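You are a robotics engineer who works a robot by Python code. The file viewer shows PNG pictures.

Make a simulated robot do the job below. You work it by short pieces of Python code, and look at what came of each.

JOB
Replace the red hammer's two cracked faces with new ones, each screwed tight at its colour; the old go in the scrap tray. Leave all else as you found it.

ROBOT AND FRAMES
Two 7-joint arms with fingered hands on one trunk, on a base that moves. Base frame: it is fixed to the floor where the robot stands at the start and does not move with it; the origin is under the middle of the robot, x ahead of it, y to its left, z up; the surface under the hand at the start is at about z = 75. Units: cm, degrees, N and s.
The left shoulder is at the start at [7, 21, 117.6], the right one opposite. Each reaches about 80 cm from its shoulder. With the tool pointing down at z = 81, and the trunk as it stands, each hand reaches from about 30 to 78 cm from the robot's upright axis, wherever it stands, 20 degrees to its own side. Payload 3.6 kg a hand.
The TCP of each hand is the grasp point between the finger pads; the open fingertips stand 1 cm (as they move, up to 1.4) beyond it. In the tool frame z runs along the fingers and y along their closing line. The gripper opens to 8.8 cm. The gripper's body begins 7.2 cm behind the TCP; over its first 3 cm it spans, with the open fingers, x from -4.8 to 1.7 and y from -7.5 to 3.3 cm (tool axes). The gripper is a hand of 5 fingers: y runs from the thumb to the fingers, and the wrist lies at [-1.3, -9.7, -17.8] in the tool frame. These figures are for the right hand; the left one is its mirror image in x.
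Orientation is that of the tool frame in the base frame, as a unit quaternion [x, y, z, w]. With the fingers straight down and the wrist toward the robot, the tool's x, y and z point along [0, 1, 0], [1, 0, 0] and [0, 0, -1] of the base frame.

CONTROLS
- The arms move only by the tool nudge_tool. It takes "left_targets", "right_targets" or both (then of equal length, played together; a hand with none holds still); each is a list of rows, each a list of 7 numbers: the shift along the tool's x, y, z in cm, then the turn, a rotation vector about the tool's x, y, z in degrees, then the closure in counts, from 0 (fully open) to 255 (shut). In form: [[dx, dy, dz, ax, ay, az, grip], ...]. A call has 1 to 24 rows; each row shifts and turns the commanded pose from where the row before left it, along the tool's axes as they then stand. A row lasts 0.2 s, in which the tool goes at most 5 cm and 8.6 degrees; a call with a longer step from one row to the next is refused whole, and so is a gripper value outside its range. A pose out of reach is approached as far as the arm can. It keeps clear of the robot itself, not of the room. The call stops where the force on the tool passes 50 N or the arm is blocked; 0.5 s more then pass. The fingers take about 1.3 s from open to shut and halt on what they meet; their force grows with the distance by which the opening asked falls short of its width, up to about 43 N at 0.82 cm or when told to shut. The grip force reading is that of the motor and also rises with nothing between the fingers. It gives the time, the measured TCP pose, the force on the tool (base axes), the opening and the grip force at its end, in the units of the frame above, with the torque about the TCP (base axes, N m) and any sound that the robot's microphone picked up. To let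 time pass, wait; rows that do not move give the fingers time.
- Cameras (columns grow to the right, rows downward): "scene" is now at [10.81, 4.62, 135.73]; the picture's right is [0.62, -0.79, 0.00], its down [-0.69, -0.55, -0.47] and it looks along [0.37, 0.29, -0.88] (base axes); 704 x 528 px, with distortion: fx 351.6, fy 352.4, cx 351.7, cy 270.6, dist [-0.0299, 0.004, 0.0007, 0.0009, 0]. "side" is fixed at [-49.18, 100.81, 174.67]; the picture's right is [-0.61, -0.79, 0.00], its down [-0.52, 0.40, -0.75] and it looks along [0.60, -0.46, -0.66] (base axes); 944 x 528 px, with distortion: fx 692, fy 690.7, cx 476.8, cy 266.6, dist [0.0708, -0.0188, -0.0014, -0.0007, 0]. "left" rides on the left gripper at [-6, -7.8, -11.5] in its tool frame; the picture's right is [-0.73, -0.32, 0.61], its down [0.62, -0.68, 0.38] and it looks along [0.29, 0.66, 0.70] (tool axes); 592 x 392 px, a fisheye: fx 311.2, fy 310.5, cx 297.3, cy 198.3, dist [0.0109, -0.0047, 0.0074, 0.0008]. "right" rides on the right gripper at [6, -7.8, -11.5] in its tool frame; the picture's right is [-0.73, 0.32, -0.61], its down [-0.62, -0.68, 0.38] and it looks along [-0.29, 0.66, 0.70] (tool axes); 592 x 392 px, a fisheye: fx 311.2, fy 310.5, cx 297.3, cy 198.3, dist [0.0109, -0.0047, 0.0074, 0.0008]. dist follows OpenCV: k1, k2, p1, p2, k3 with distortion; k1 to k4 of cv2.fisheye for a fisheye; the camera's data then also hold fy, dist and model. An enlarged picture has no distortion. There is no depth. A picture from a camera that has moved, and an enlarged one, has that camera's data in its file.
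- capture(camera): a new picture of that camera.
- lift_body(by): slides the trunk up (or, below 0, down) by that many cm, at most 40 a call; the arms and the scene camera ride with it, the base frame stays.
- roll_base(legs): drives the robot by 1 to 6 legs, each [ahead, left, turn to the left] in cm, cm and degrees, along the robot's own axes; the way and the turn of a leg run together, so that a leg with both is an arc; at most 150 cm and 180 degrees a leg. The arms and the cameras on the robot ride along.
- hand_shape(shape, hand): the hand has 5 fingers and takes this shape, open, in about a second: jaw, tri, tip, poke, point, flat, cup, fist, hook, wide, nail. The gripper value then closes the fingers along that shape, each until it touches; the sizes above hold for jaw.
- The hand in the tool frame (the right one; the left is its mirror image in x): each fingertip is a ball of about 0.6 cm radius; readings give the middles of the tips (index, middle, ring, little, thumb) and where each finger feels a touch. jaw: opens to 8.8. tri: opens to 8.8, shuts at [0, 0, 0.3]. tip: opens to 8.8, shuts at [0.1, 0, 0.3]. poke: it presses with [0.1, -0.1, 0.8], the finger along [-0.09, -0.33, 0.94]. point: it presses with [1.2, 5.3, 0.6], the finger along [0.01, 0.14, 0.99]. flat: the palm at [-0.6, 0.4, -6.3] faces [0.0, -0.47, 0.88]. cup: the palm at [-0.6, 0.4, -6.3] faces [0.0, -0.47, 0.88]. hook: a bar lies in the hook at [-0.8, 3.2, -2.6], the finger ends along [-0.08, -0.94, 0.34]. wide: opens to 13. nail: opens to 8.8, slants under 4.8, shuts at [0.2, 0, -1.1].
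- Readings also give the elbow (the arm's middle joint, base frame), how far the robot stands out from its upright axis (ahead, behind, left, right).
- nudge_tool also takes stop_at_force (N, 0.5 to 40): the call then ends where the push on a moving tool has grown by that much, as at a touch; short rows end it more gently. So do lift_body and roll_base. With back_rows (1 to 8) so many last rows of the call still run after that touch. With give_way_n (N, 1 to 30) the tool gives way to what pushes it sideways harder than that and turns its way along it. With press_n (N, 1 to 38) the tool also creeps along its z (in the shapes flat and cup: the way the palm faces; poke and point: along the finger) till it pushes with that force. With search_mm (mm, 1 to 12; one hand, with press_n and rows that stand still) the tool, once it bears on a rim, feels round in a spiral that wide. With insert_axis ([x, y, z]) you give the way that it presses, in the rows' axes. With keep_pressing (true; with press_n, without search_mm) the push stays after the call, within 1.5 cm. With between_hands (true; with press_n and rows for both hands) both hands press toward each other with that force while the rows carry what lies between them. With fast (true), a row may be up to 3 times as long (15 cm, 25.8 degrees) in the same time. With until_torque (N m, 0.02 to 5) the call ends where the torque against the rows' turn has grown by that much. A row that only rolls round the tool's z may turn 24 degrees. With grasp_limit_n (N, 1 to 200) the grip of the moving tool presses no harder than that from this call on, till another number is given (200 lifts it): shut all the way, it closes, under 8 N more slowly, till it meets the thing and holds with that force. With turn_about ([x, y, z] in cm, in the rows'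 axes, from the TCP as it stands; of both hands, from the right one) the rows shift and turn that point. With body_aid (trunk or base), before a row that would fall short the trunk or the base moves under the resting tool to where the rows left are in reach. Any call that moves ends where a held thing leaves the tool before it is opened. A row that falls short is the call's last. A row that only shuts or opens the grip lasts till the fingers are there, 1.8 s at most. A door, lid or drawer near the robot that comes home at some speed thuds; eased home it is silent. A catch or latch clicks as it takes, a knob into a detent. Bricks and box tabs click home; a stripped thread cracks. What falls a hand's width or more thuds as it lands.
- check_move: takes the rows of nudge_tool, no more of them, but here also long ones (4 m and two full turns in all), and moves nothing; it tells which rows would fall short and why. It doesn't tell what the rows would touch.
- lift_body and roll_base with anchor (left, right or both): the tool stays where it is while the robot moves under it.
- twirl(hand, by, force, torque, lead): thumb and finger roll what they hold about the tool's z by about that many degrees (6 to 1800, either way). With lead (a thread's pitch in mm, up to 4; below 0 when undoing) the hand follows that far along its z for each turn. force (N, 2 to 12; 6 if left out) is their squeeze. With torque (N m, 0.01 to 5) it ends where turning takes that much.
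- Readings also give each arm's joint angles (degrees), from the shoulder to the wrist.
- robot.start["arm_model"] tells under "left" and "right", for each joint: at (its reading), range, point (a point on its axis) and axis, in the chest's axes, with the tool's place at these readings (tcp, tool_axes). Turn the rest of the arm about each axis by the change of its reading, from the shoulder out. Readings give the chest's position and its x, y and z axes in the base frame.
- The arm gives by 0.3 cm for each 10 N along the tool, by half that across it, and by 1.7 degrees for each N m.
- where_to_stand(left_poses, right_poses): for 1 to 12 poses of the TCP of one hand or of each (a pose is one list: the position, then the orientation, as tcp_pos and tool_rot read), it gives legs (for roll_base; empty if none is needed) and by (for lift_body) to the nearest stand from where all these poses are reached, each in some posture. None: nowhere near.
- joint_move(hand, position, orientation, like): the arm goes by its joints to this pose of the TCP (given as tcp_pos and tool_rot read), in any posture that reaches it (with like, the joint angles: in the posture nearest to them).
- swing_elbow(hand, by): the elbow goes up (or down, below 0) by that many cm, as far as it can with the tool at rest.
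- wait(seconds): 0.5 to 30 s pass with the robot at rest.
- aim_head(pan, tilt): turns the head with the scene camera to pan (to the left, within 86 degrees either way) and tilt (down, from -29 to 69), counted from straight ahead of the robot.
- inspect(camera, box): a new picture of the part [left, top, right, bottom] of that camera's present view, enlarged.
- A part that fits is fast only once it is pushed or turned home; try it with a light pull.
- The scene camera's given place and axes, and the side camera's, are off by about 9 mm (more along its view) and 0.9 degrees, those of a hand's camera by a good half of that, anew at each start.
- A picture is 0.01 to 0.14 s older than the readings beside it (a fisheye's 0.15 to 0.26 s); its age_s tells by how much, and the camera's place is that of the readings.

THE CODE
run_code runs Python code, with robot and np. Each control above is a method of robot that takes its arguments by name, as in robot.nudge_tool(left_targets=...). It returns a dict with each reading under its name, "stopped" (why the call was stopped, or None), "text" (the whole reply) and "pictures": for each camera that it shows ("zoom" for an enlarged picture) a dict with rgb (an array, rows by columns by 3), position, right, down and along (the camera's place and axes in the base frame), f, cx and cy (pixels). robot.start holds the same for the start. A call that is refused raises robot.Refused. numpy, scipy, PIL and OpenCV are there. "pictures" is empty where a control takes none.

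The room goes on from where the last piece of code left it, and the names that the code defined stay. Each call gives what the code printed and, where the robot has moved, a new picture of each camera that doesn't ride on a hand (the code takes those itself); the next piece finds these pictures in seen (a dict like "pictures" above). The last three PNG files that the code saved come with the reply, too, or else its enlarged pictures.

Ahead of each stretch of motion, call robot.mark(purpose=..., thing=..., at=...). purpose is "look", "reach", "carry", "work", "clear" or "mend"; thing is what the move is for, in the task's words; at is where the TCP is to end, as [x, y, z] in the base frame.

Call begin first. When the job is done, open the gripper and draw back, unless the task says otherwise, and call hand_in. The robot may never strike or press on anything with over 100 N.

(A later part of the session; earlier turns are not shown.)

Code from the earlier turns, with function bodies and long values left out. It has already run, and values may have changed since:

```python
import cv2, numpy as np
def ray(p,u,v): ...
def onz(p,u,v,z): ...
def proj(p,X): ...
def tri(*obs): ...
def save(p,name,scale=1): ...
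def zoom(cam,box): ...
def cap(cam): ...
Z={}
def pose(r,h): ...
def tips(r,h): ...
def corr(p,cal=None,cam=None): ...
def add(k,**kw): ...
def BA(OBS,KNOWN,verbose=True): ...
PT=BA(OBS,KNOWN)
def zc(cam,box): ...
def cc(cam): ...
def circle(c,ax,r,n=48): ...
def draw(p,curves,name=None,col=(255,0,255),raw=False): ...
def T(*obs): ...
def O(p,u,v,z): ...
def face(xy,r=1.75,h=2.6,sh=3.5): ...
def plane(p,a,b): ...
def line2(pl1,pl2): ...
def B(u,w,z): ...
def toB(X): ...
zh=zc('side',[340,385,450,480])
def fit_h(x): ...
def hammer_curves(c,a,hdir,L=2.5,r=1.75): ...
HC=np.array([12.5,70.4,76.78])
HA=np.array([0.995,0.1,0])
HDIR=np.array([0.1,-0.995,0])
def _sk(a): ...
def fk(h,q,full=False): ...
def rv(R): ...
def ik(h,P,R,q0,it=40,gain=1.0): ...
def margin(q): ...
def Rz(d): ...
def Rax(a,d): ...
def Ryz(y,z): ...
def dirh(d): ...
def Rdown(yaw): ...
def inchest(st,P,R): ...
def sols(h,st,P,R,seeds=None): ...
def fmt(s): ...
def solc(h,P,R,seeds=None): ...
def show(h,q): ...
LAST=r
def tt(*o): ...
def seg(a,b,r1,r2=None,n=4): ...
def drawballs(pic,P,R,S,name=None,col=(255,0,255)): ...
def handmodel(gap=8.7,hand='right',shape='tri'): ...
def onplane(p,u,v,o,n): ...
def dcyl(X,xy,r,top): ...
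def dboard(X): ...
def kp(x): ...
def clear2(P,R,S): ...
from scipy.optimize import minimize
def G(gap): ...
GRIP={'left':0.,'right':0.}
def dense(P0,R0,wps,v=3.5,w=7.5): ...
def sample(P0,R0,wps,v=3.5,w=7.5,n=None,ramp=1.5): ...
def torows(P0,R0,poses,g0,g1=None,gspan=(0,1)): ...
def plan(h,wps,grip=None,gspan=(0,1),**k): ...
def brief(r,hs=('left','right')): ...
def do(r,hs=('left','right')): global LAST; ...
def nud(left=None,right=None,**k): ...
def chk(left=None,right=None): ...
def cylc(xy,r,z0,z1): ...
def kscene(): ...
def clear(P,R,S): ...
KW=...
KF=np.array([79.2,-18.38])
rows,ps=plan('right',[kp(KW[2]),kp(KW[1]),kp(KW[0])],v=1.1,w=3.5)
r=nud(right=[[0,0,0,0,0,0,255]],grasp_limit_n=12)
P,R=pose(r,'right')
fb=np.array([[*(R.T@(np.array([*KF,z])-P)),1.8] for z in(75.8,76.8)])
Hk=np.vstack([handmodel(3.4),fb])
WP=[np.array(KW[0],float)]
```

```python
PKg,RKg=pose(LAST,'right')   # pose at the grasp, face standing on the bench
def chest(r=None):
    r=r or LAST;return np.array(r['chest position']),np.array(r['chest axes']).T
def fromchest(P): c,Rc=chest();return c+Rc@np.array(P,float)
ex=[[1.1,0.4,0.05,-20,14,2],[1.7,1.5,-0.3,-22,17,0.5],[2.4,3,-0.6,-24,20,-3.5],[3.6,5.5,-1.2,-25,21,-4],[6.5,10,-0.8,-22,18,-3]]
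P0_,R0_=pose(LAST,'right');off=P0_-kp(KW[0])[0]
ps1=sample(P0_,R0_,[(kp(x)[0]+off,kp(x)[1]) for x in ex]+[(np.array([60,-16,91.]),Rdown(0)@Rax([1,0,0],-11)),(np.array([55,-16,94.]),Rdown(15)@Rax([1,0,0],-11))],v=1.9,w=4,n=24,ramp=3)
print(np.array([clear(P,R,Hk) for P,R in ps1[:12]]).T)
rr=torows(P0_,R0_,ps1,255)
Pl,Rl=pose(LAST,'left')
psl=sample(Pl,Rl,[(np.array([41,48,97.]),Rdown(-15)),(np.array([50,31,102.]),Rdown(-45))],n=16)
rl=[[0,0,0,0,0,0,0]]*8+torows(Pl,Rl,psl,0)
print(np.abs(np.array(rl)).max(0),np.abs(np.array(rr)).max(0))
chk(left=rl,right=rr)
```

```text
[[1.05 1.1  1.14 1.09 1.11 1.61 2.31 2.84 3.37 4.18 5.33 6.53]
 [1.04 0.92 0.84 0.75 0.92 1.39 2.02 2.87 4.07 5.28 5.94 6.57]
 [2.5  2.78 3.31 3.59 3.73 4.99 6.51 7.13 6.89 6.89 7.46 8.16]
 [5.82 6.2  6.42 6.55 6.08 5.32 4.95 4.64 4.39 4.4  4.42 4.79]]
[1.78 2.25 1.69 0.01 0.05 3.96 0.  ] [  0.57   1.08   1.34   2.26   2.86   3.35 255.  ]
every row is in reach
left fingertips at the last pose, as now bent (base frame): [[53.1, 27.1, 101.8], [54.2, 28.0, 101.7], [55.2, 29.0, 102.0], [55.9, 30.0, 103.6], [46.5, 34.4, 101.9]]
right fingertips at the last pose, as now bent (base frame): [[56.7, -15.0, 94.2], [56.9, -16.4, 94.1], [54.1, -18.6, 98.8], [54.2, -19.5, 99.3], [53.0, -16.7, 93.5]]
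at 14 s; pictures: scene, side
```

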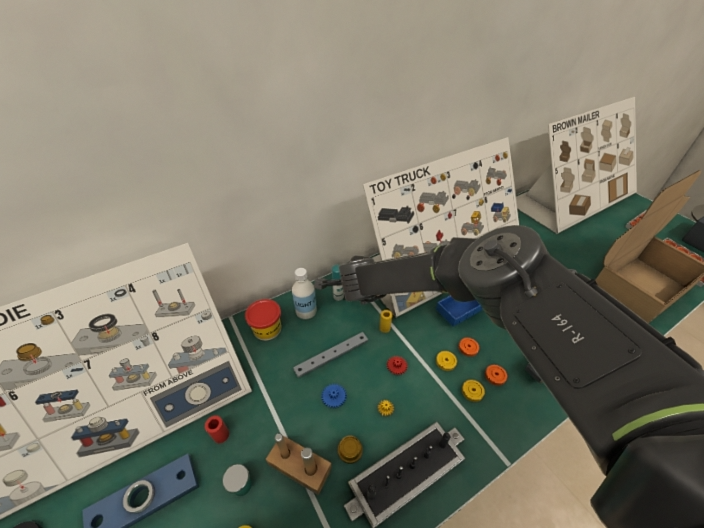

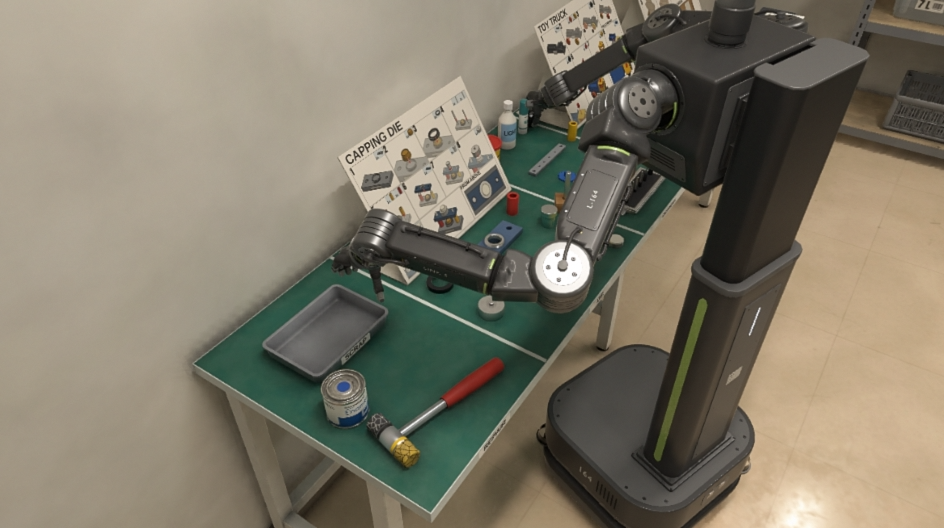

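```python
robot.mark(purpose='carry',thing='new black face',at=[55,-16,94])
r=nud(left=rl,right=rr)
z=zc('side',[495,60,595,140]);draw(z,kscene(),'a.png')
z=zc('right',[200,120,400,320]);save(z,'b.png')
```

```text
t 19.8 stopped: None
  left [49.86, 30.98, 102.27] F [0.2, 0.4, -0.4] T [-0.02, -0.04, 0.01] gap 8.75 gf 0.1 q [-45.6, 81.0, 54.0, 123.2, 101.1, -65.1, -20.4] el [16.77, 48.36, 114.84]
  right [55.11, -16.19, 94.06] F [-0.2, -0.4, -0.3] T [0.03, -0.03, -0.01] gap 2.58 gf 12.0 q [100.9, 54.0, -121.0, 137.2, -154.0, 61.1, -88.8] el [36.85, -47.62, 120.25]
   > right_touch: [[0.68, 1.46, 0.29], [-0.58, 1.24, 0.22], -, -, [0.16, -1.87, 0.39]]
   > left joints allow a turn about the tool's z of: [90.0, -60.0]
   > right joints allow a turn about the tool's z of: [290.0, -40.0]
   > robot x, y, heading: [10.25, -2.79, -0.3]
at 20 s; pictures: scene, side, a.png, b.png
```

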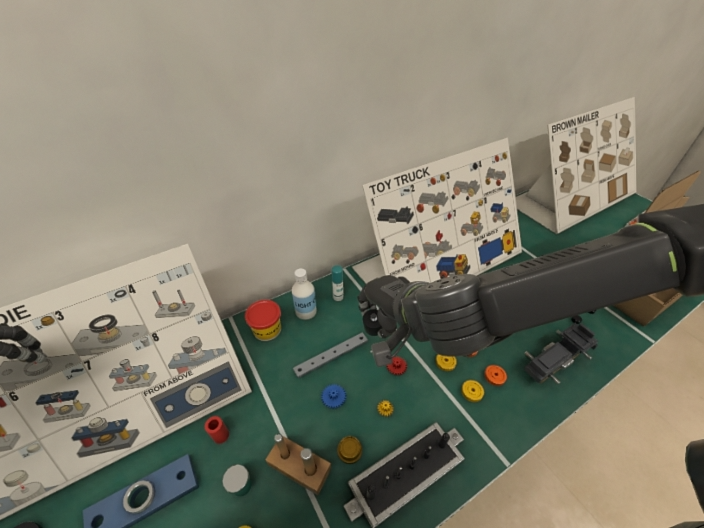

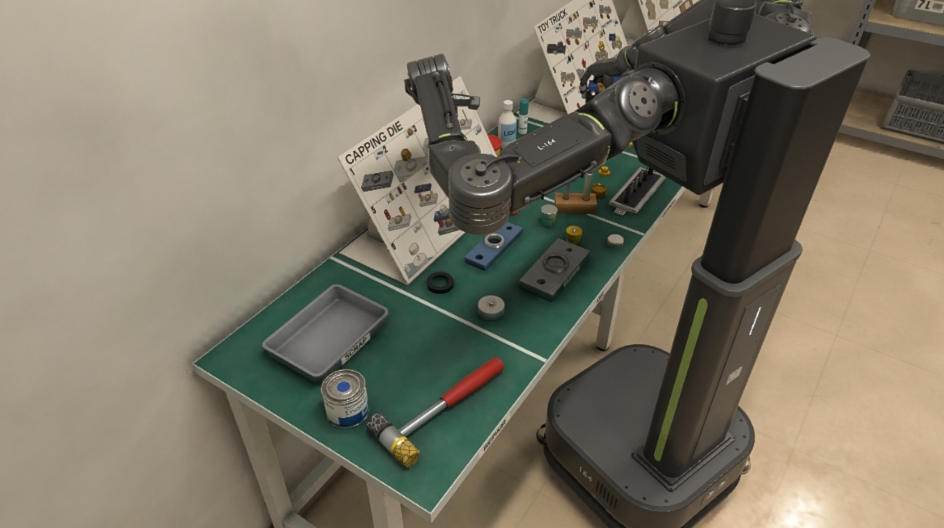

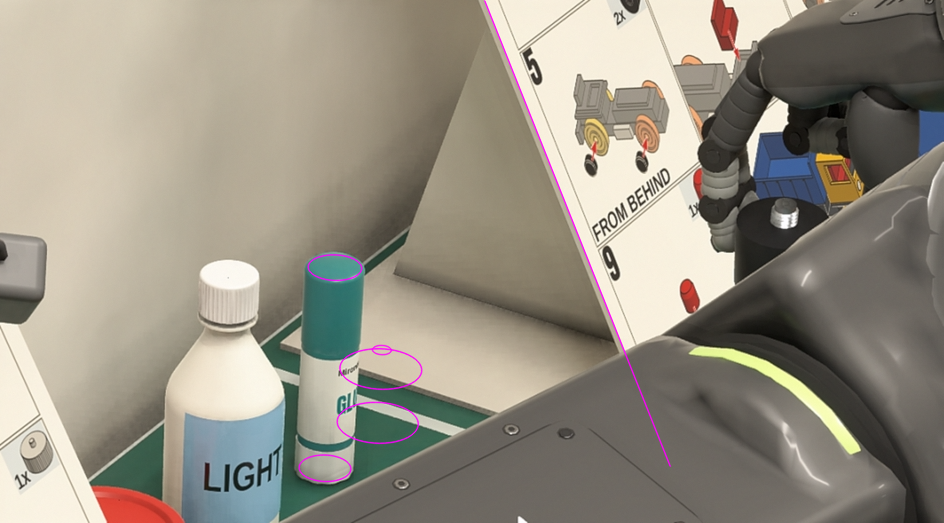

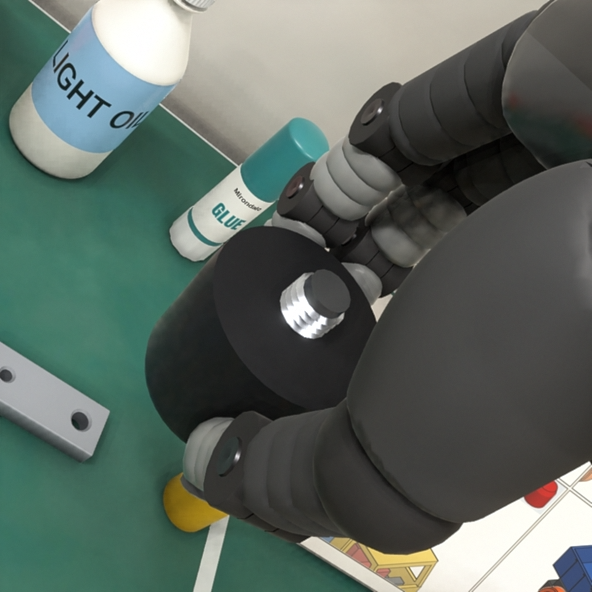

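```python
robot.mark(purpose='carry',thing='new black face',at=list(map(float,B(33,20,77))))
do(robot.roll_base(legs=[[-36.2,54.3,8]]))
do(robot.aim_head(pan=0,tilt=48))
print(LAST['chest position'],LAST['chest axes'],toB(LAST['chest position']))
```

```text
t 23.9 stopped: None
  left [4.01, 88.69, 102.27] F [0.5, -0.7, -0.1] T [-0.03, -0.02, -0.01] gap 8.75 gf 0.1 q [-45.6, 80.9, 54.0, 123.3, 101.0, -65.1, -20.4] el [-31.16, 101.43, 114.77]
  right [16.28, 42.92, 94.23] F [0.1, -0.5, -1.6] T [0.03, 0.0, 0.03] gap 2.53 gf 12.5 q [100.9, 54.0, -121.0, 137.2, -154.0, 61.1, -88.7] el [3.13, 9.0, 120.12]
   > right_touch: [[0.7, 1.5, 0.32], [-0.62, 1.26, 0.3], -, -, [0.05, -1.77, 0.28]]
   > robot x, y, heading: [-30.27, 49.02, 8.5]
t 25.0 stopped: None
  left [4.06, 88.65, 102.26] F [0.4, -0.3, -0.6] T [-0.03, 0.0, 0.0] gap 8.75 gf 0.1 q [-45.6, 80.9, 54.0, 123.3, 101.0, -65.1, -20.4] el [-31.16, 101.43, 114.77]
  right [16.32, 42.88, 94.2] F [-0.2, -0.1, -0.7] T [0.01, 0.01, -0.05] gap 2.53 gf 12.3 q [100.9, 54.0, -121.0, 137.2, -154.0, 61.1, -88.8] el [3.13, 9.0, 120.12]
   > right_touch: [[0.64, 1.51, 0.31], [-0.61, 1.16, 0.34], -, -, [0.14, -1.77, 0.27]]
   > robot x, y, heading: [-30.27, 49.03, 8.5]
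[-30.06, 49.15, 117.85] [[0.9892, 0.1466, -0.0019], [-0.1466, 0.9892, -0.0006], [0.0018, 0.0009, 1.0]] [ 13.33 -33.94 117.85]
at 25 s; pictures: scene, side
```

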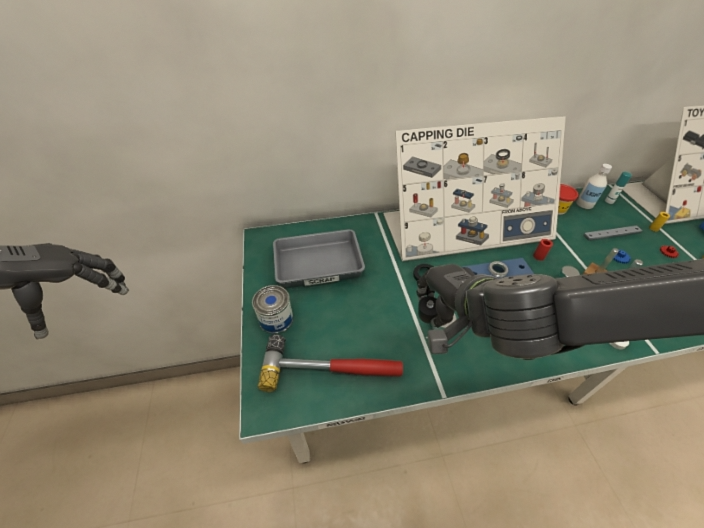

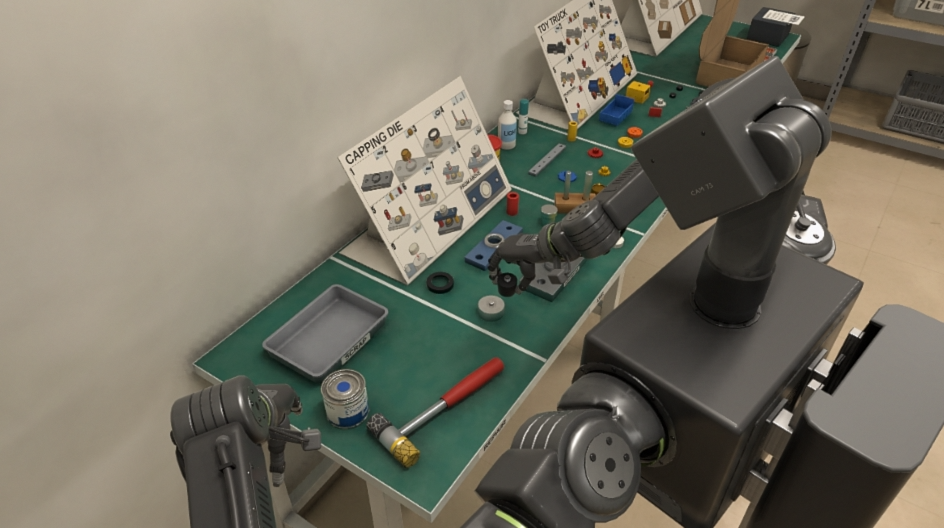

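```python
Z['c11']=zc('scene',[230,270,420,410]);draw(Z['c11'],hammer_curves(HC,HA,HDIR,L=2.45)+[np.array([PT['can']])],'a.png')
def facec(c,a,h=2.6):  # c: middle of the stud-side end, a: direction of the stud
    return [circle(c,a,1.75),circle(c-a*h,a,1.6),circle(c+a*0.8,a,0.33),circle(c,a,0.4)]
P,R=pose(LAST,'right');ck=RKg.T@(np.array([*KF,77.6])-PKg);ak=RKg.T@[0,0,1];print(ck,ak)
Z['s11']=zc('side',[480,255,540,305]);draw(Z['s11'],facec(P+R@ck,R@ak),'b.png')
Z['r11']=zc('right',[220,170,360,310]);draw(Z['r11'],facec(P+R@ck,R@ak),'c.png');
```

```text
[ 0.18  0.22 -0.86] [ 0.05  0.2  -0.98]
at 25 s; pictures: a.png, b.png, c.png
```

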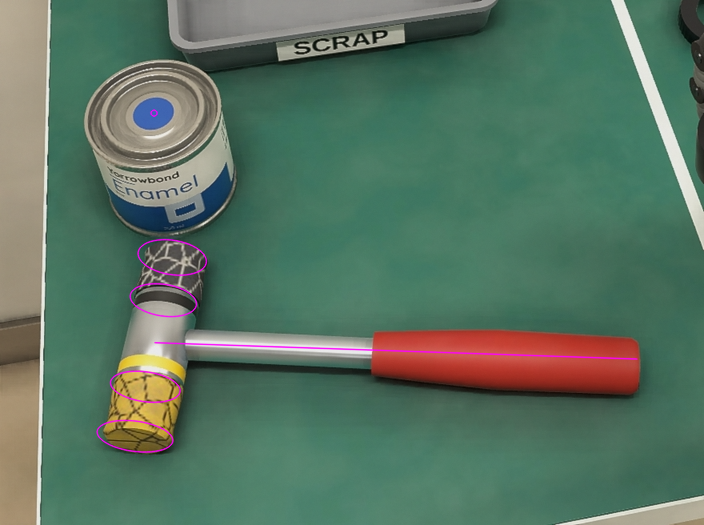

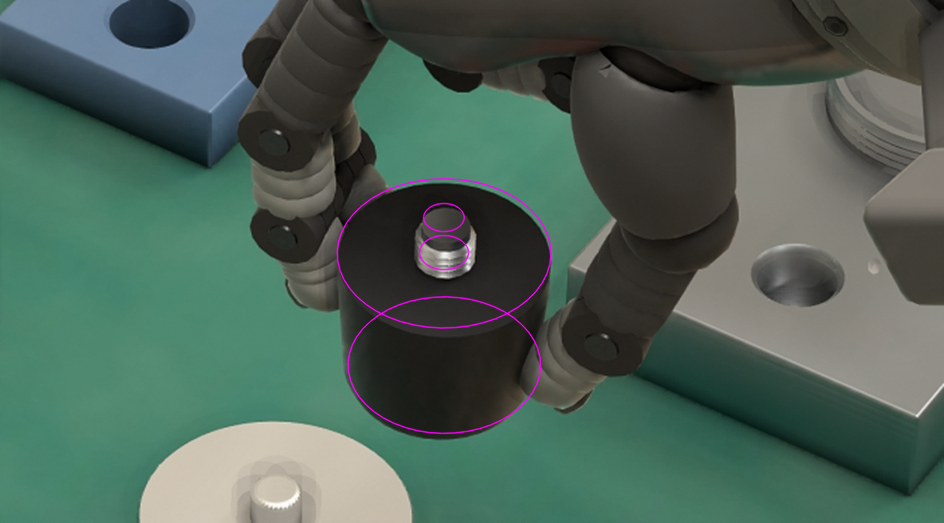

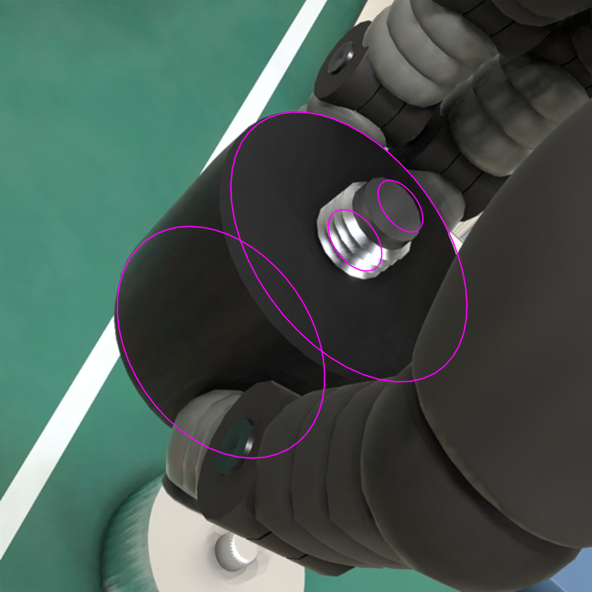

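```python
PARK=B(30,22,75)
Rp=Rz(35)@RKg;Pp=np.array([PARK[0],PARK[1],77.6])-Rp@ck
print(Pp,PKg)
rows,ps=plan('right',[(Pp+[-2,-2,7],Rp),(Pp+[0,0,0.8],Rp)],v=2.8)
chk(right=rows)
robot.mark(purpose='carry',thing='new black face',at=list(map(float,Pp)))
nud(right=rows)
rows,ps=plan('right',[(Pp+[0,0,-0.25],Rp)],n=4,ramp=0.5)
nud(right=rows,stop_at_force=2.5)
```

```text
[28.26 51.16 76.71] [ 79.11 -18.49  76.71]
right hand would fall short: row 10 (row 10: joint 5 at its end (1 is at the shoulder); short by 0.7 cm and 0.0 degrees; another posture of the arm reaches the last pose; with body_aid the robot looks for a place from which the rows are in reach)
right fingertips at the last pose, as now bent (base frame): [[29.8, 52.4, 77.5], [30.0, 50.9, 77.4], [27.4, 48.6, 82.6], [27.6, 47.6, 83.0], [26.2, 50.8, 76.7]]
t 27.6 stopped: None
  right [28.24, 51.09, 77.92] F [-0.2, 0.3, -0.7] T [0.01, 0.0, -0.02] gap 2.51 gf 8.0 q [88.6, 17.5, -136.7, 89.6, -164.4, 45.0, -56.3] el [10.31, 26.5, 114.81]
   > right_touch: [[0.58, 1.45, 0.29], [-0.59, 1.18, 0.35], -, -, [0.17, -1.78, 0.31]]
   > right hand out of reach, approached as far as the arm can: row 10 (row 10: joint 5 at its end (1 is at the shoulder); short by 0.5 cm and 0.0 degrees)
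   > right joints allow a turn about the tool's z of: [120.0, 0.0]
   > robot x, y, heading: [-30.27, 49.03, 8.5]
t 28.6 stopped: None
  right [28.28, 51.07, 77.46] F [-0.4, -0.3, -0.5] T [0.02, 0.01, 0.01] gap 2.54 gf 9.2 q [88.2, 16.6, -137.6, 88.3, -164.1, 44.1, -55.7] el [10.41, 26.79, 114.75]
   > right_touch: [[0.7, 1.45, 0.26], [-0.45, 1.34, 0.33], -, -, [0.06, -1.82, 0.33]]
   > right hand out of reach, approached as far as the arm can: row 2 (row 2: joint 5 at its end (1 is at the shoulder); short by 0.3 cm and 0.0 degrees)
   > right joints allow a turn about the tool's z of: [120.0, 0.0]
   > robot x, y, heading: [-30.27, 49.03, 8.5]
at 29 s; pictures: scene, side
```

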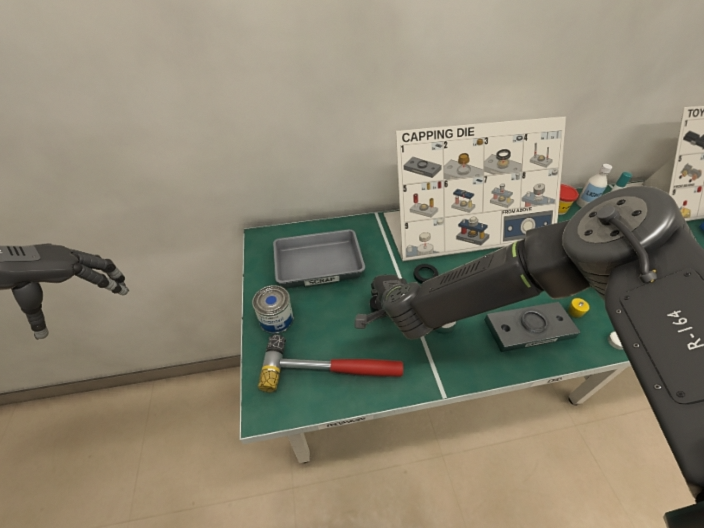

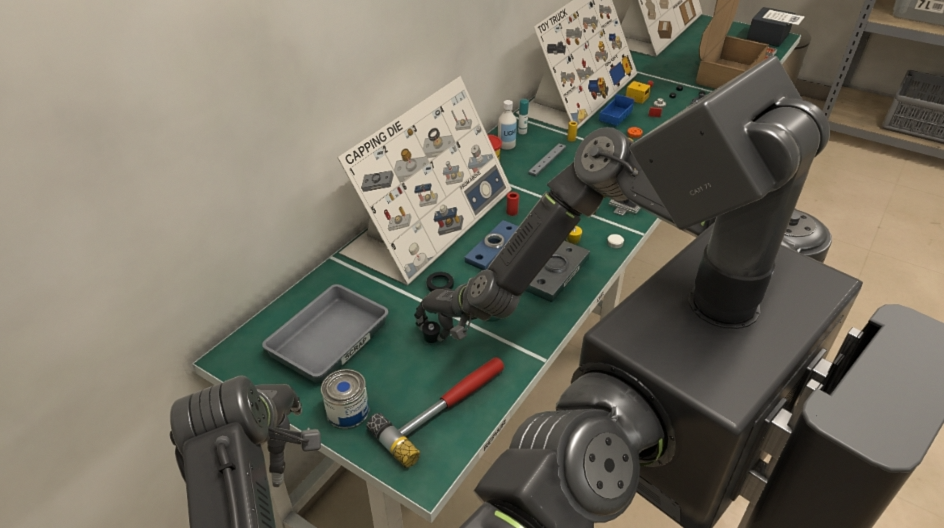

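```python
def ok(left=None,right=None):
    a={}
    if left: a['left_targets']=left[:24]
    if right: a['right_targets']=right[:24]
    t=robot.check_move(**a)['text'];good=t.startswith('every row is in reach')
    if not good: print('CHECK:',t)
    return good
Rp=Rz(22)@RKg;Pp=np.array([PARK[0],PARK[1],77.6])-Rp@ck
rows,ps=plan('right',[(Pp+[0,0,0.3],Rz(2)@Rp),(Pp+[0,0,-0.25],Rp)],n=6,ramp=0.5,v=0.3,w=5)
if ok(right=rows): nud(right=rows,stop_at_force=2.5)
```

```text
t 30.6 stopped: stopped in row 6 (right hand): the force on the tool changed by as much as was asked; the commanded pose now lies on the row's line, as far along as the tool got
  right [28.11, 51.14, 76.67] F [0.0, -0.1, 0.6] T [0.01, 0.03, -0.01] gap 2.63 gf 11.1 q [83.9, 14.2, -133.2, 86.0, -157.6, 55.8, -54.1] el [9.92, 28.41, 112.81]
   > right_touch: [[0.74, 1.55, 0.23], [-0.62, 1.31, 0.17], -, -, [0.15, -1.92, 0.27]]
   > right joints allow a turn about the tool's z of: [100.0, -10.0]
   > robot x, y, heading: [-30.27, 49.02, 8.5]
   > stopped in row 6 (right hand): the force on the tool changed by as much as was asked; the commanded pose now lies on the row's line, as far along as the tool got
at 31 s; pictures: scene, side
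```

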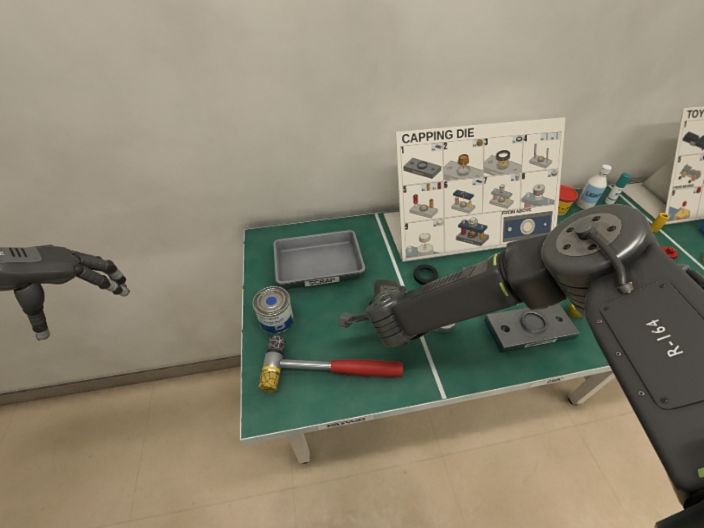

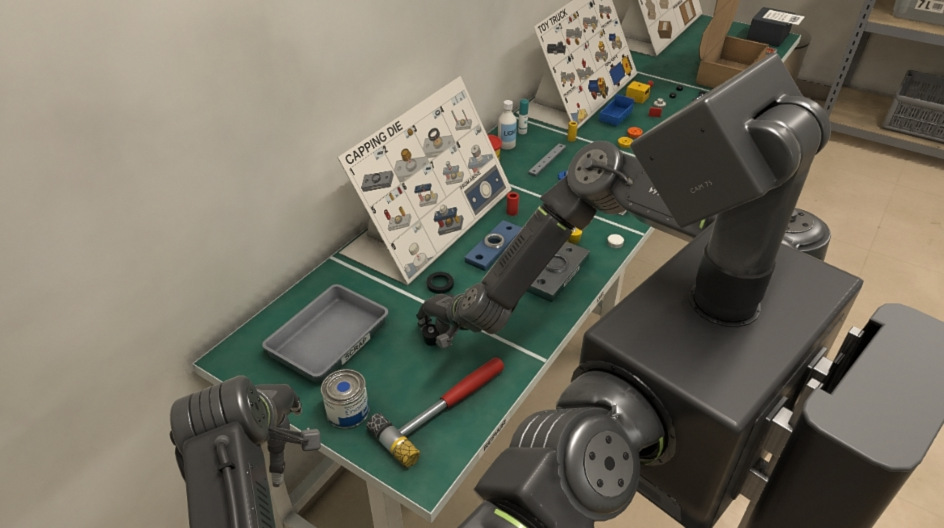

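```python
c11=Z['c11']
(n1,o1),(n2,o2)=plane(c11,(186,345.5),(372,353.5)),plane(zh,(510,264),(742,99))
d=np.cross(n1,n2);d/=np.linalg.norm(d);d*=-np.sign(d[1]);X=np.linalg.solve(np.array([n1,n2,[0,1,0]]),[n1@o1,n2@o2,65.]);print(X,d)
print(O(c11,186,345.5,76.75),O(c11,372,353.5,76.55),O(zh,510,264,76.75),O(zh,742,99,76.55))
(n1,o1),(n2,o2)=plane(c11,(169,290),(146,405)),plane(zh,(405,255),(512,355))
d2=np.cross(n1,n2);d2/=np.linalg.norm(d2);X2=np.linalg.solve(np.array([n1,n2,[1,0,0]]),[n1@o1,n2@o2,12.4]);print(X2,d2)
print(O(c11,169,290,76.8),O(c11,146,405,76.8))
```

```text
[12.46 65.   77.61] [ 0.14 -0.98 -0.11]
[12.55 68.71 76.75] [13.53 59.1  76.55] [12.72 68.33 76.75] [13.58 59.01 76.55]
[12.4  70.24 76.45] [-0.99 -0.11  0.03]
[15.54 70.48 76.8 ] [ 9.1 69.8 76.8]
at 31 s; pictures: none, as the robot has not moved
```

```python
HC=np.array([12.37,70.2,76.76]);HDIR=np.array([0.103,-0.995,0]);HDIR/=np.linalg.norm(HDIR);HA=np.cross([0,0,1],HDIR)
Rh=Rax(HA,8)@Ryz(HA,[0,0,-1]);Gh=HC+HDIR*4.8;Gh[2]=76.55
P,R=pose(LAST,'right');PARKED=P+R@ck;print(PARKED)
o=[[0,0,0,0,0,0,G(5.2)]];GRIP['right']=G(5.2)
rows,ps=plan('right',[(P+[0,0,5],R),(Gh+[4,-4,8.5],Rh),(Gh+[0,0,6],Rh)],v=3)
r2=torows(ps[-1][0],ps[-1][1],sample(ps[-1][0],ps[-1][1],[(Gh,Rh)],v=2),100)
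if ok(right=o+rows+r2):
    robot.mark(purpose='clear',thing='new black face',at=list(map(float,P+[0,0,5])))
    nud(right=o)
    robot.mark(purpose='reach',thing='red hammer',at=list(map(float,Gh)))
    nud(right=rows)
    do(robot.hand_shape(shape='jaw',hand='right'),['right']);GRIP['right']=0
    Z['r12']=zc('right',[60,100,400,392]);draw(Z['r12'],hammer_curves(HC,HA,HDIR,L=2.45),'a.png')
```

```text
[28.15 51.28 77.56]
t 32.4 stopped: None
  right [28.12, 51.15, 76.67] F [-0.9, -0.1, 0.1] T [-0.02, 0.05, 0.01] gap 5.3 gf 0.1 q [83.9, 14.2, -133.3, 86.0, -157.7, 55.8, -54.0] el [9.92, 28.41, 112.81]
   > left_mean force: [0.09, 0.05, -0.04]
   > right_mean force: [0.04, 0.01, 0.08]
   > right joints allow a turn about the tool's z of: [100.0, -10.0]
   > robot x, y, heading: [-30.27, 49.03, 8.5]
t 35.1 stopped: None
  right [13.0, 65.48, 82.48] F [0.6, 0.4, -0.1] T [0.03, 0.0, 0.01] gap 5.3 gf 0.0 q [87.0, 0.6, -120.4, 99.7, -139.7, 69.6, -54.5] el [9.56, 35.99, 114.74]
   > right joints allow a turn about the tool's z of: [70.0, -120.0]
   > robot x, y, heading: [-30.27, 49.02, 8.5]
t 36.0 stopped: None
  right [12.98, 65.47, 82.48] F [-0.2, -0.3, -1.2] T [-0.01, 0.0, 0.0] gap 8.78 gf 0.0 q [87.0, 0.7, -120.4, 99.8, -139.7, 69.6, -54.5] el [9.56, 35.99, 114.74]
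   > robot x, y, heading: [-30.27, 49.03, 8.5]
at 36 s; pictures: scene, side, a.png
```

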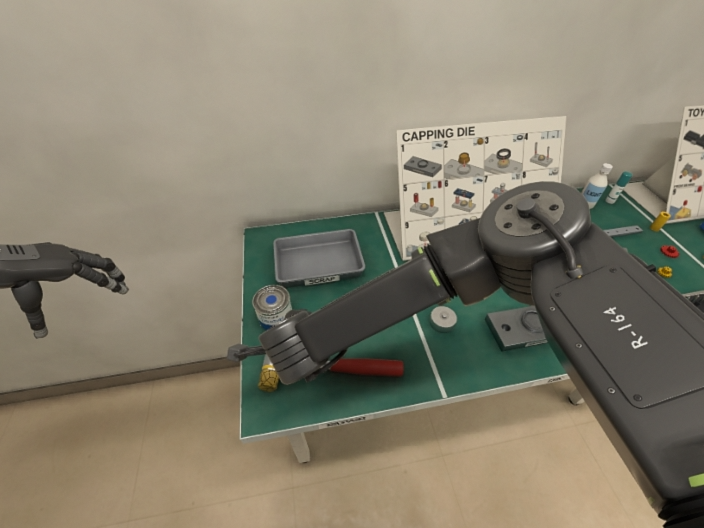

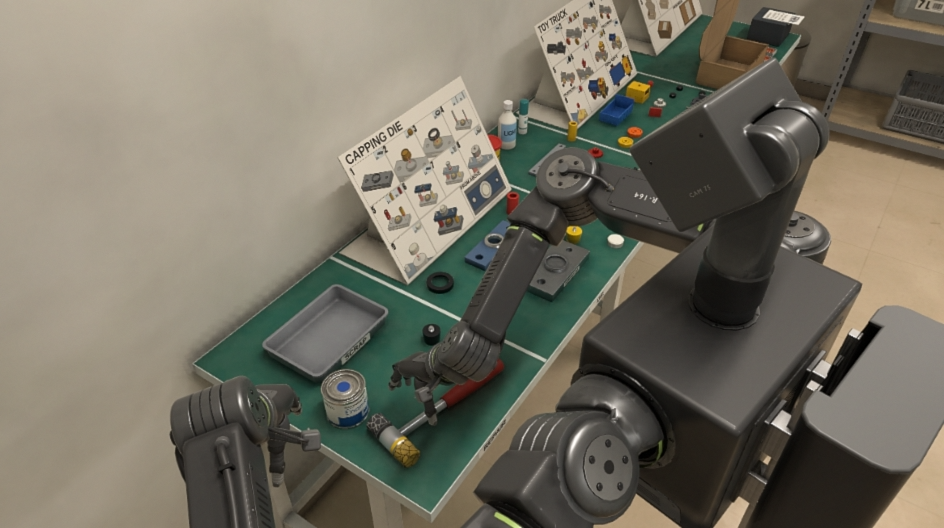

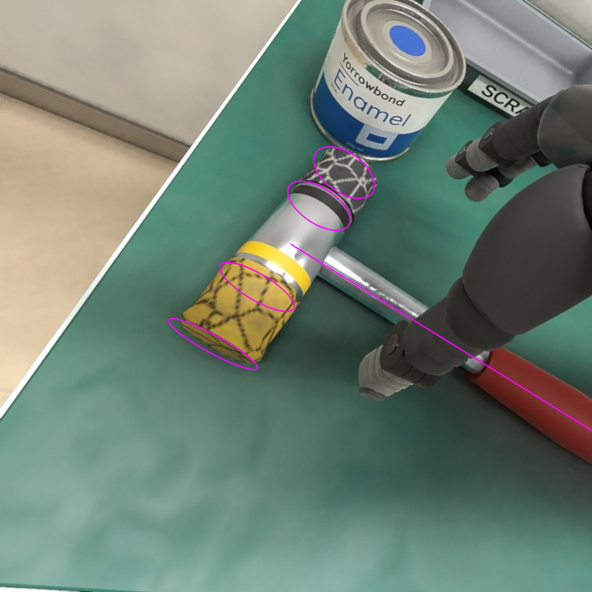

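```python
HC=np.array([12.42,70.1,76.76]);Gh=HC+HDIR*4.8;Gh[2]=76.5
robot.mark(purpose='reach',thing='red hammer',at=list(map(float,Gh)))
rows,ps=plan('right',[(Gh,Rh)],grip=G(3.6),v=1.6)
if ok(right=rows):
    nud(right=rows)
    r=nud(right=[[0,0,0,0,0,0,255]],grasp_limit_n=200)
    print(r['right_fingertips'])
    Z['r13']=zc('right',[60,100,400,392]);draw(Z['r13'],hammer_curves(HC,HA,HDIR,L=2.45),'a.png')
    Z['s13']=zc('side',[350,370,470,480]);draw(Z['s13'],hammer_curves(HC,HA,HDIR,L=2.45),'b.png')
```

```text
t 37.9 stopped: None
  right [12.95, 65.21, 76.72] F [-0.2, -0.4, -0.8] T [-0.03, 0.0, -0.01] gap 3.58 gf 0.2 q [79.9, -1.4, -124.7, 92.6, -146.1, 66.3, -52.2] el [8.58, 36.7, 111.04]
   > right joints allow a turn about the tool's z of: [70.0, -110.0]
   > robot x, y, heading: [-30.27, 49.03, 8.5]
t 39.6 stopped: None
  right [12.94, 65.35, 76.57] F [1.8, -0.4, 0.0] T [-0.03, 0.0, -0.01] gap 0.49 gf 43.0 q [79.9, -1.5, -124.9, 92.5, -146.2, 66.2, -52.4] el [8.74, 36.66, 110.68]
   > left_mean force: [-0.15, -0.24, 0.08]
   > right_mean force: [0.51, 0.19, -0.07]
   > right_touch: [[0.81, 1.44, -2.59], -, -, -, -]
   > right joints allow a turn about the tool's z of: [70.0, -110.0]
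   > robot x, y, heading: [-30.27, 49.03, 8.5]
[[0.47, 0.6, 0.29], [-0.99, -0.06, -0.31], [-2.37, 0.36, -0.15], [-3.54, 0.53, -0.98], [0.11, 0.48, -0.48]]
at 40 s; pictures: scene, side, a.png, b.png
```

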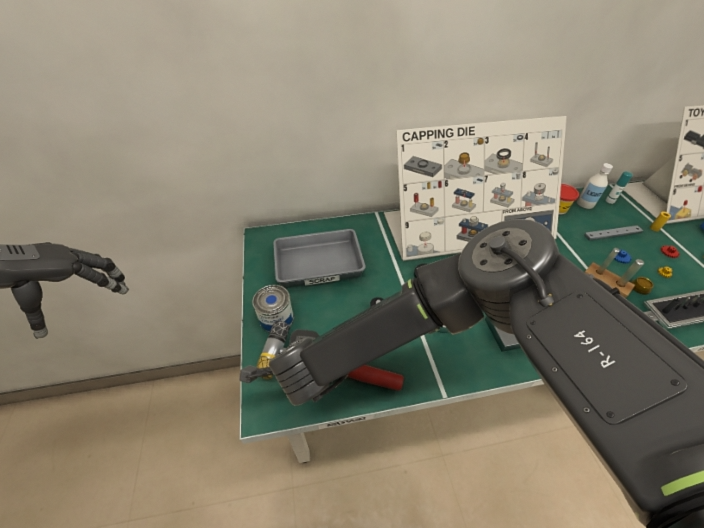

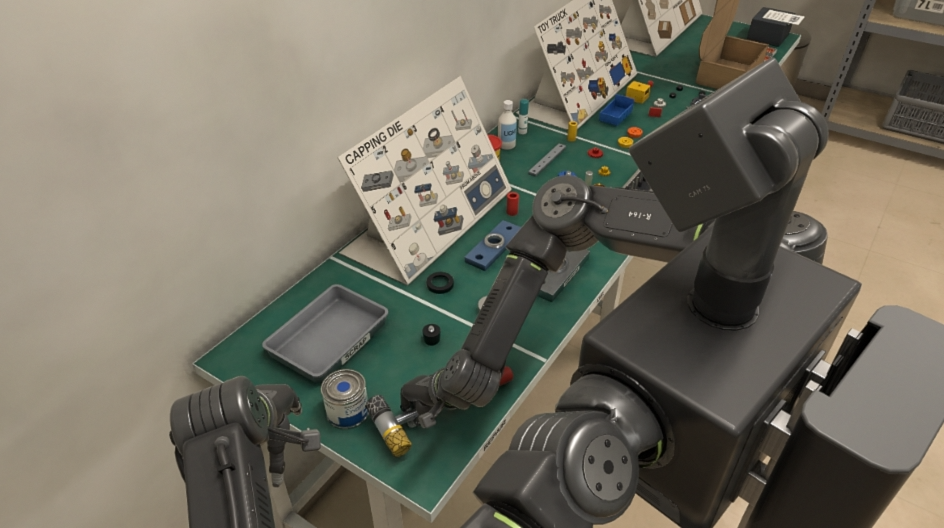

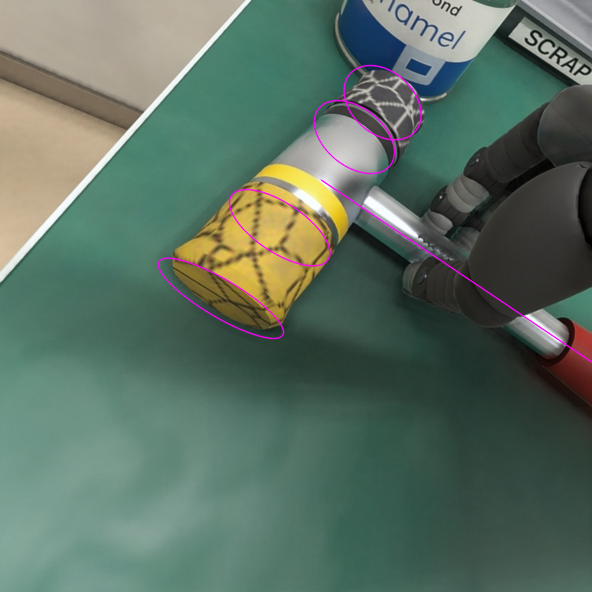

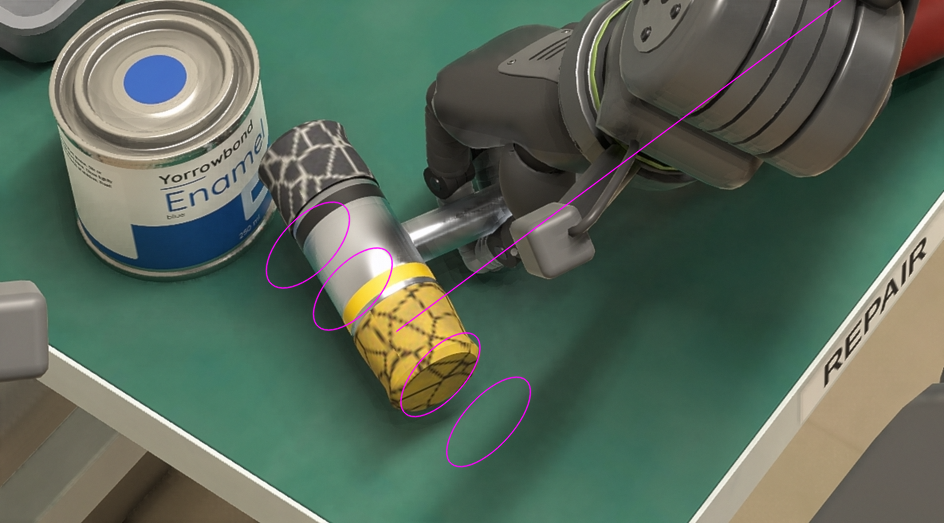

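```python
r13,s13=Z['r13'],Z['s13']
P,R=pose(LAST,'right')
ye,e=T((r13,226,294),(s13,440,380));print('yellow end',ye,e,R.T@(ye-P))
sj,e=T((r13,362,207),(s13,412,247));print('shaft joint',sj,e,R.T@(sj-P))
Z['c13']=zc('scene',[230,290,420,410]);save(Z['c13'],'a.png')
Z['r14']=zc('right',[220,160,400,360]);save(Z['r14'],'b.png')
Z['l14']=cc('left');save(Z['l14'],'c.png',1.6)
print(robot.capture(camera='side')['text'])
```

```text
yellow end [ 7.94 70.02 78.42] [0.92, 0.92] [ 5.37 -4.48 -1.13]
shaft joint [13.08 68.33 77.89] [1.03, 1.03] [ 3.1   0.45 -0.9 ]
taken
at 40 s; pictures: a.png, b.png, c.png
```

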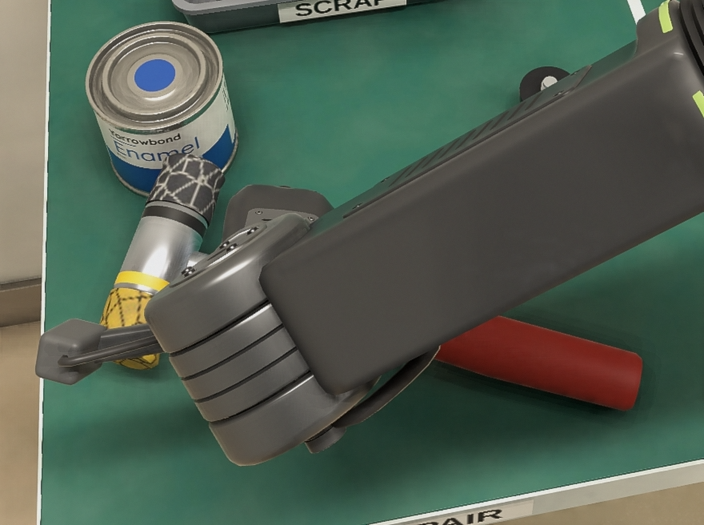

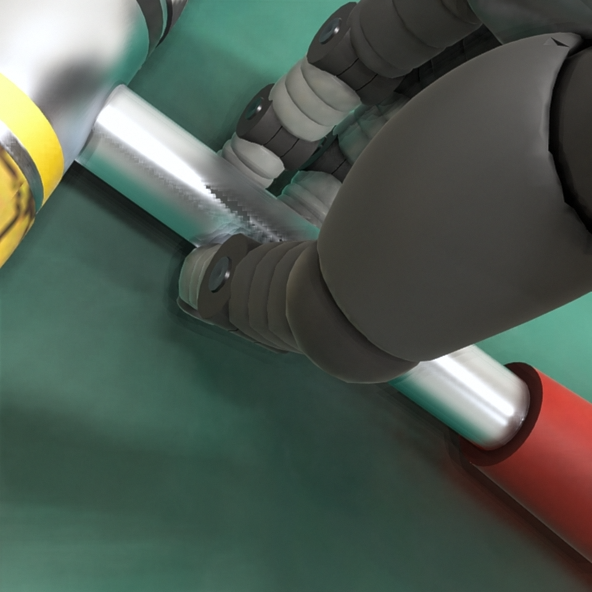

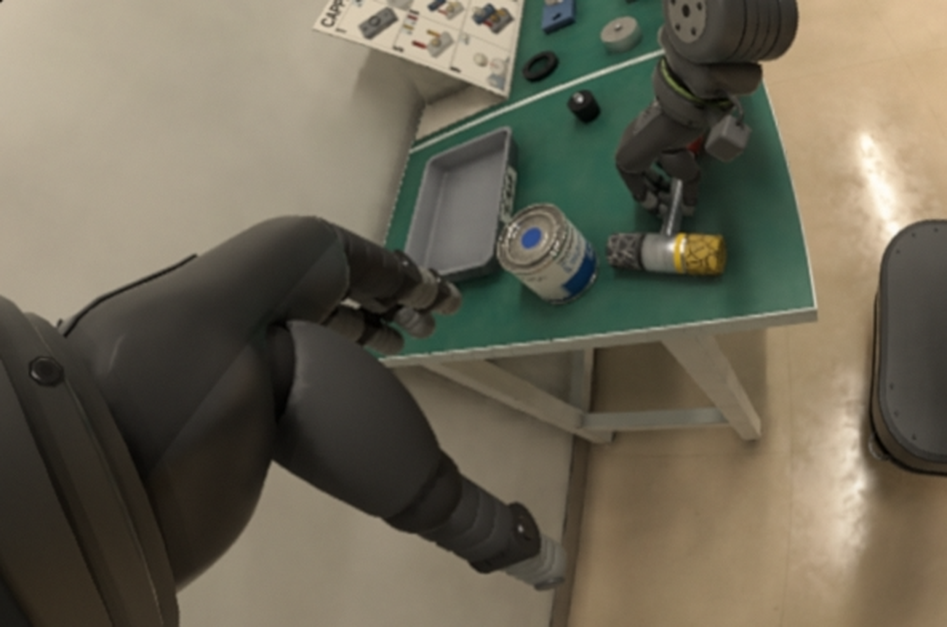

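```python
r=do(robot.wait(seconds=0.5),['right']);print(r['right_fingertips'])
Z['c13']=zc('scene',[230,290,420,410]);Z['s13']=zc('side',[350,370,470,480])
Z['r13']=zc('right',[100,80,440,392]);save(Z['r13'],'a.png')
Z['l14']=zc('left',[350,70,480,190]);save(Z['l14'],'b.png');save(Z['s13'],'c.png')
```

```text
t 40.1 stopped: None
  right [12.89, 65.35, 76.55] F [-1.3, 0.5, 0.8] T [-0.01, 0.03, -0.03] gap 0.25 gf 42.8 q [79.8, -1.5, -124.8, 92.5, -146.1, 66.2, -52.4] el [8.74, 36.66, 110.68]
   > left_mean force: [0.04, -0.32, 0.03]
   > right_mean force: [-0.16, 0.2, -0.1]
   > right_touch: [[0.88, 1.39, -2.98], -, -, [-3.93, 0.64, -2.68], [0.02, -0.1, -2.5]]
   > robot x, y, heading: [-30.27, 49.02, 8.5]
[[0.47, -0.01, 0.09], [-0.78, -0.4, -0.38], [-2.28, 0.07, -0.24], [-3.53, 0.2, -1.13], [-0.01, 0.91, -0.6]]
at 40 s; pictures: scene, side, a.png, b.png, c.png
```

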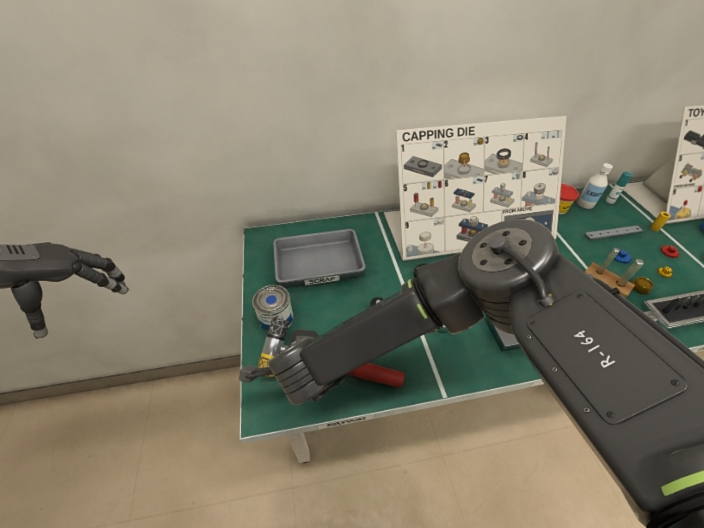

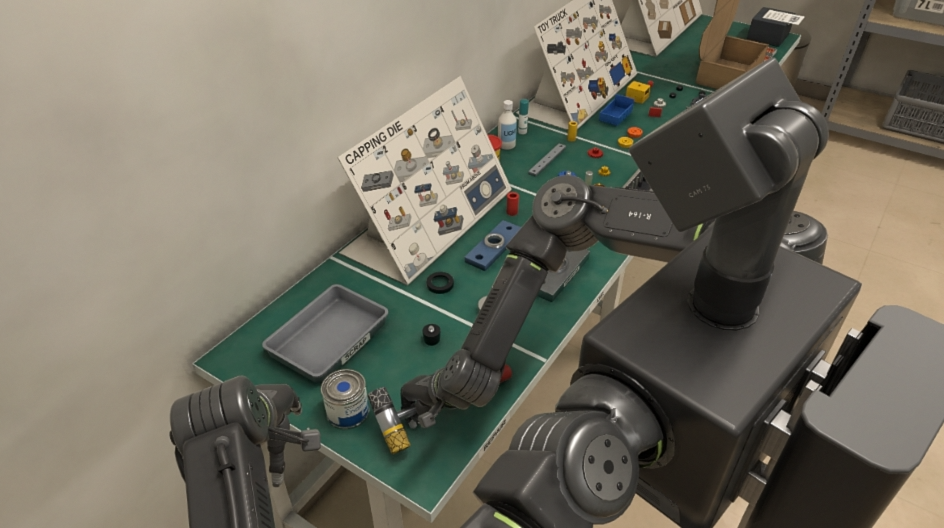

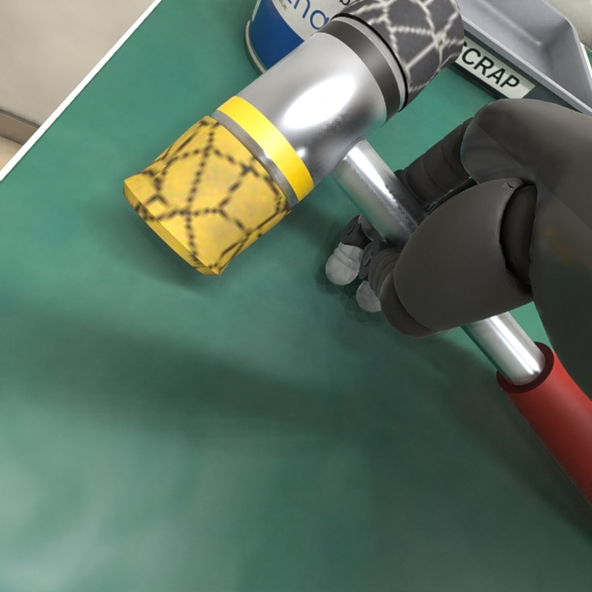

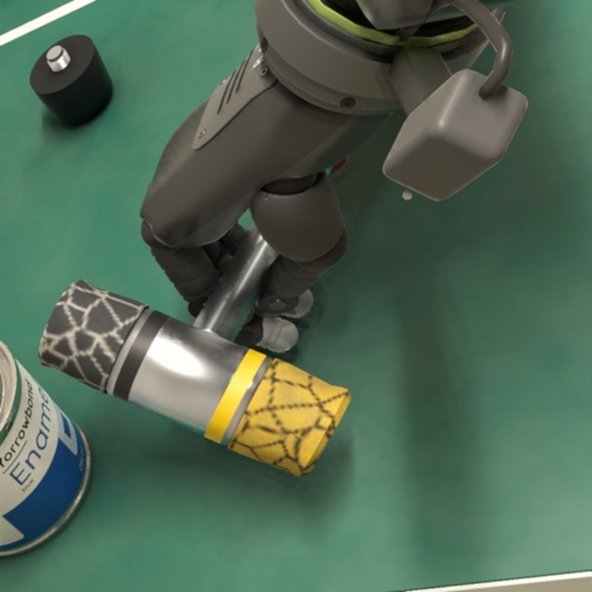

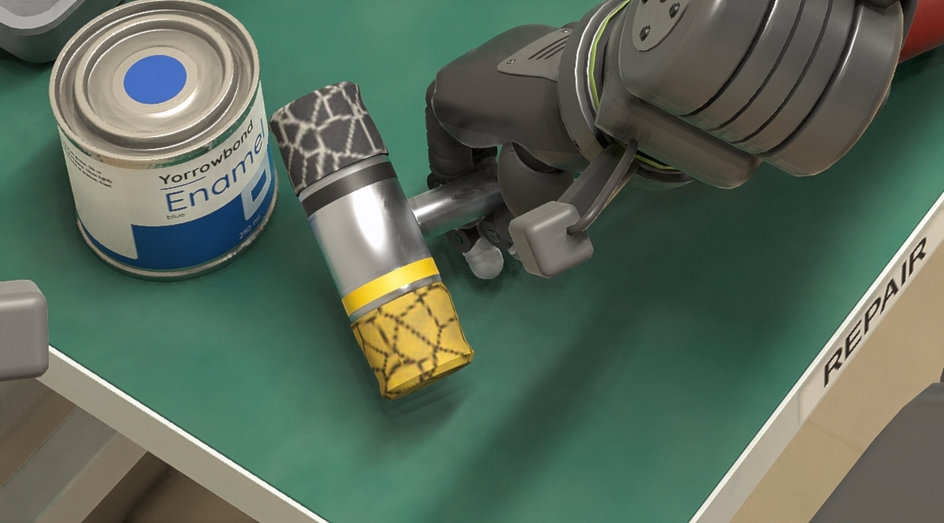

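```python
P,R=pose(LAST,'right')
robot.mark(purpose='carry',thing='red hammer',at=list(map(float,P+[0,-3,9])))
rows,ps=plan('right',[(P+[0,-0.3,3],R),(P+[0,-3,9],R)],v=1.8)
if ok(right=rows):
    r=nud(right=rows+[[0,0,0,0,0,0,255]]*2);print(r['right_fingertips'])
    Z['c15']=zc('scene',[215,270,425,420]);Z['s15']=zc('side',[350,320,500,450])
    Z['r15']=zc('right',[100,80,440,392]);save(Z['r15'],'a.png')
    Z['l15']=zc('left',[370,40,510,180]);save(Z['l15'],'b.png');save(Z['s15'],'c.png')
```

```text
t 42.6 stopped: None
  right [12.98, 62.42, 85.68] F [-0.3, 0.3, -4.7] T [0.24, 0.01, 0.02] gap 0.0 gf 43.1 q [91.8, 6.8, -119.4, 109.1, -138.8, 71.7, -54.2] el [10.33, 32.91, 117.48]
   > left_mean force: [0.04, -0.2, 0.07]
   > right_mean force: [-0.06, -0.04, -4.67]
   > right_touch: [[0.86, 1.13, -4.02], -, -, [-3.81, 0.31, -1.92], [-0.04, -0.3, -3.25]]
   > right joints allow a turn about the tool's z of: [110.0, -120.0]
   > robot x, y, heading: [-30.27, 49.03, 8.5]
[[0.48, -0.31, 0.06], [-0.83, -0.62, -0.3], [-2.23, -0.35, -0.43], [-3.5, 0.07, -1.11], [0.03, 1.26, -0.72]]
at 43 s; pictures: scene, side, a.png, b.png, c.png
```

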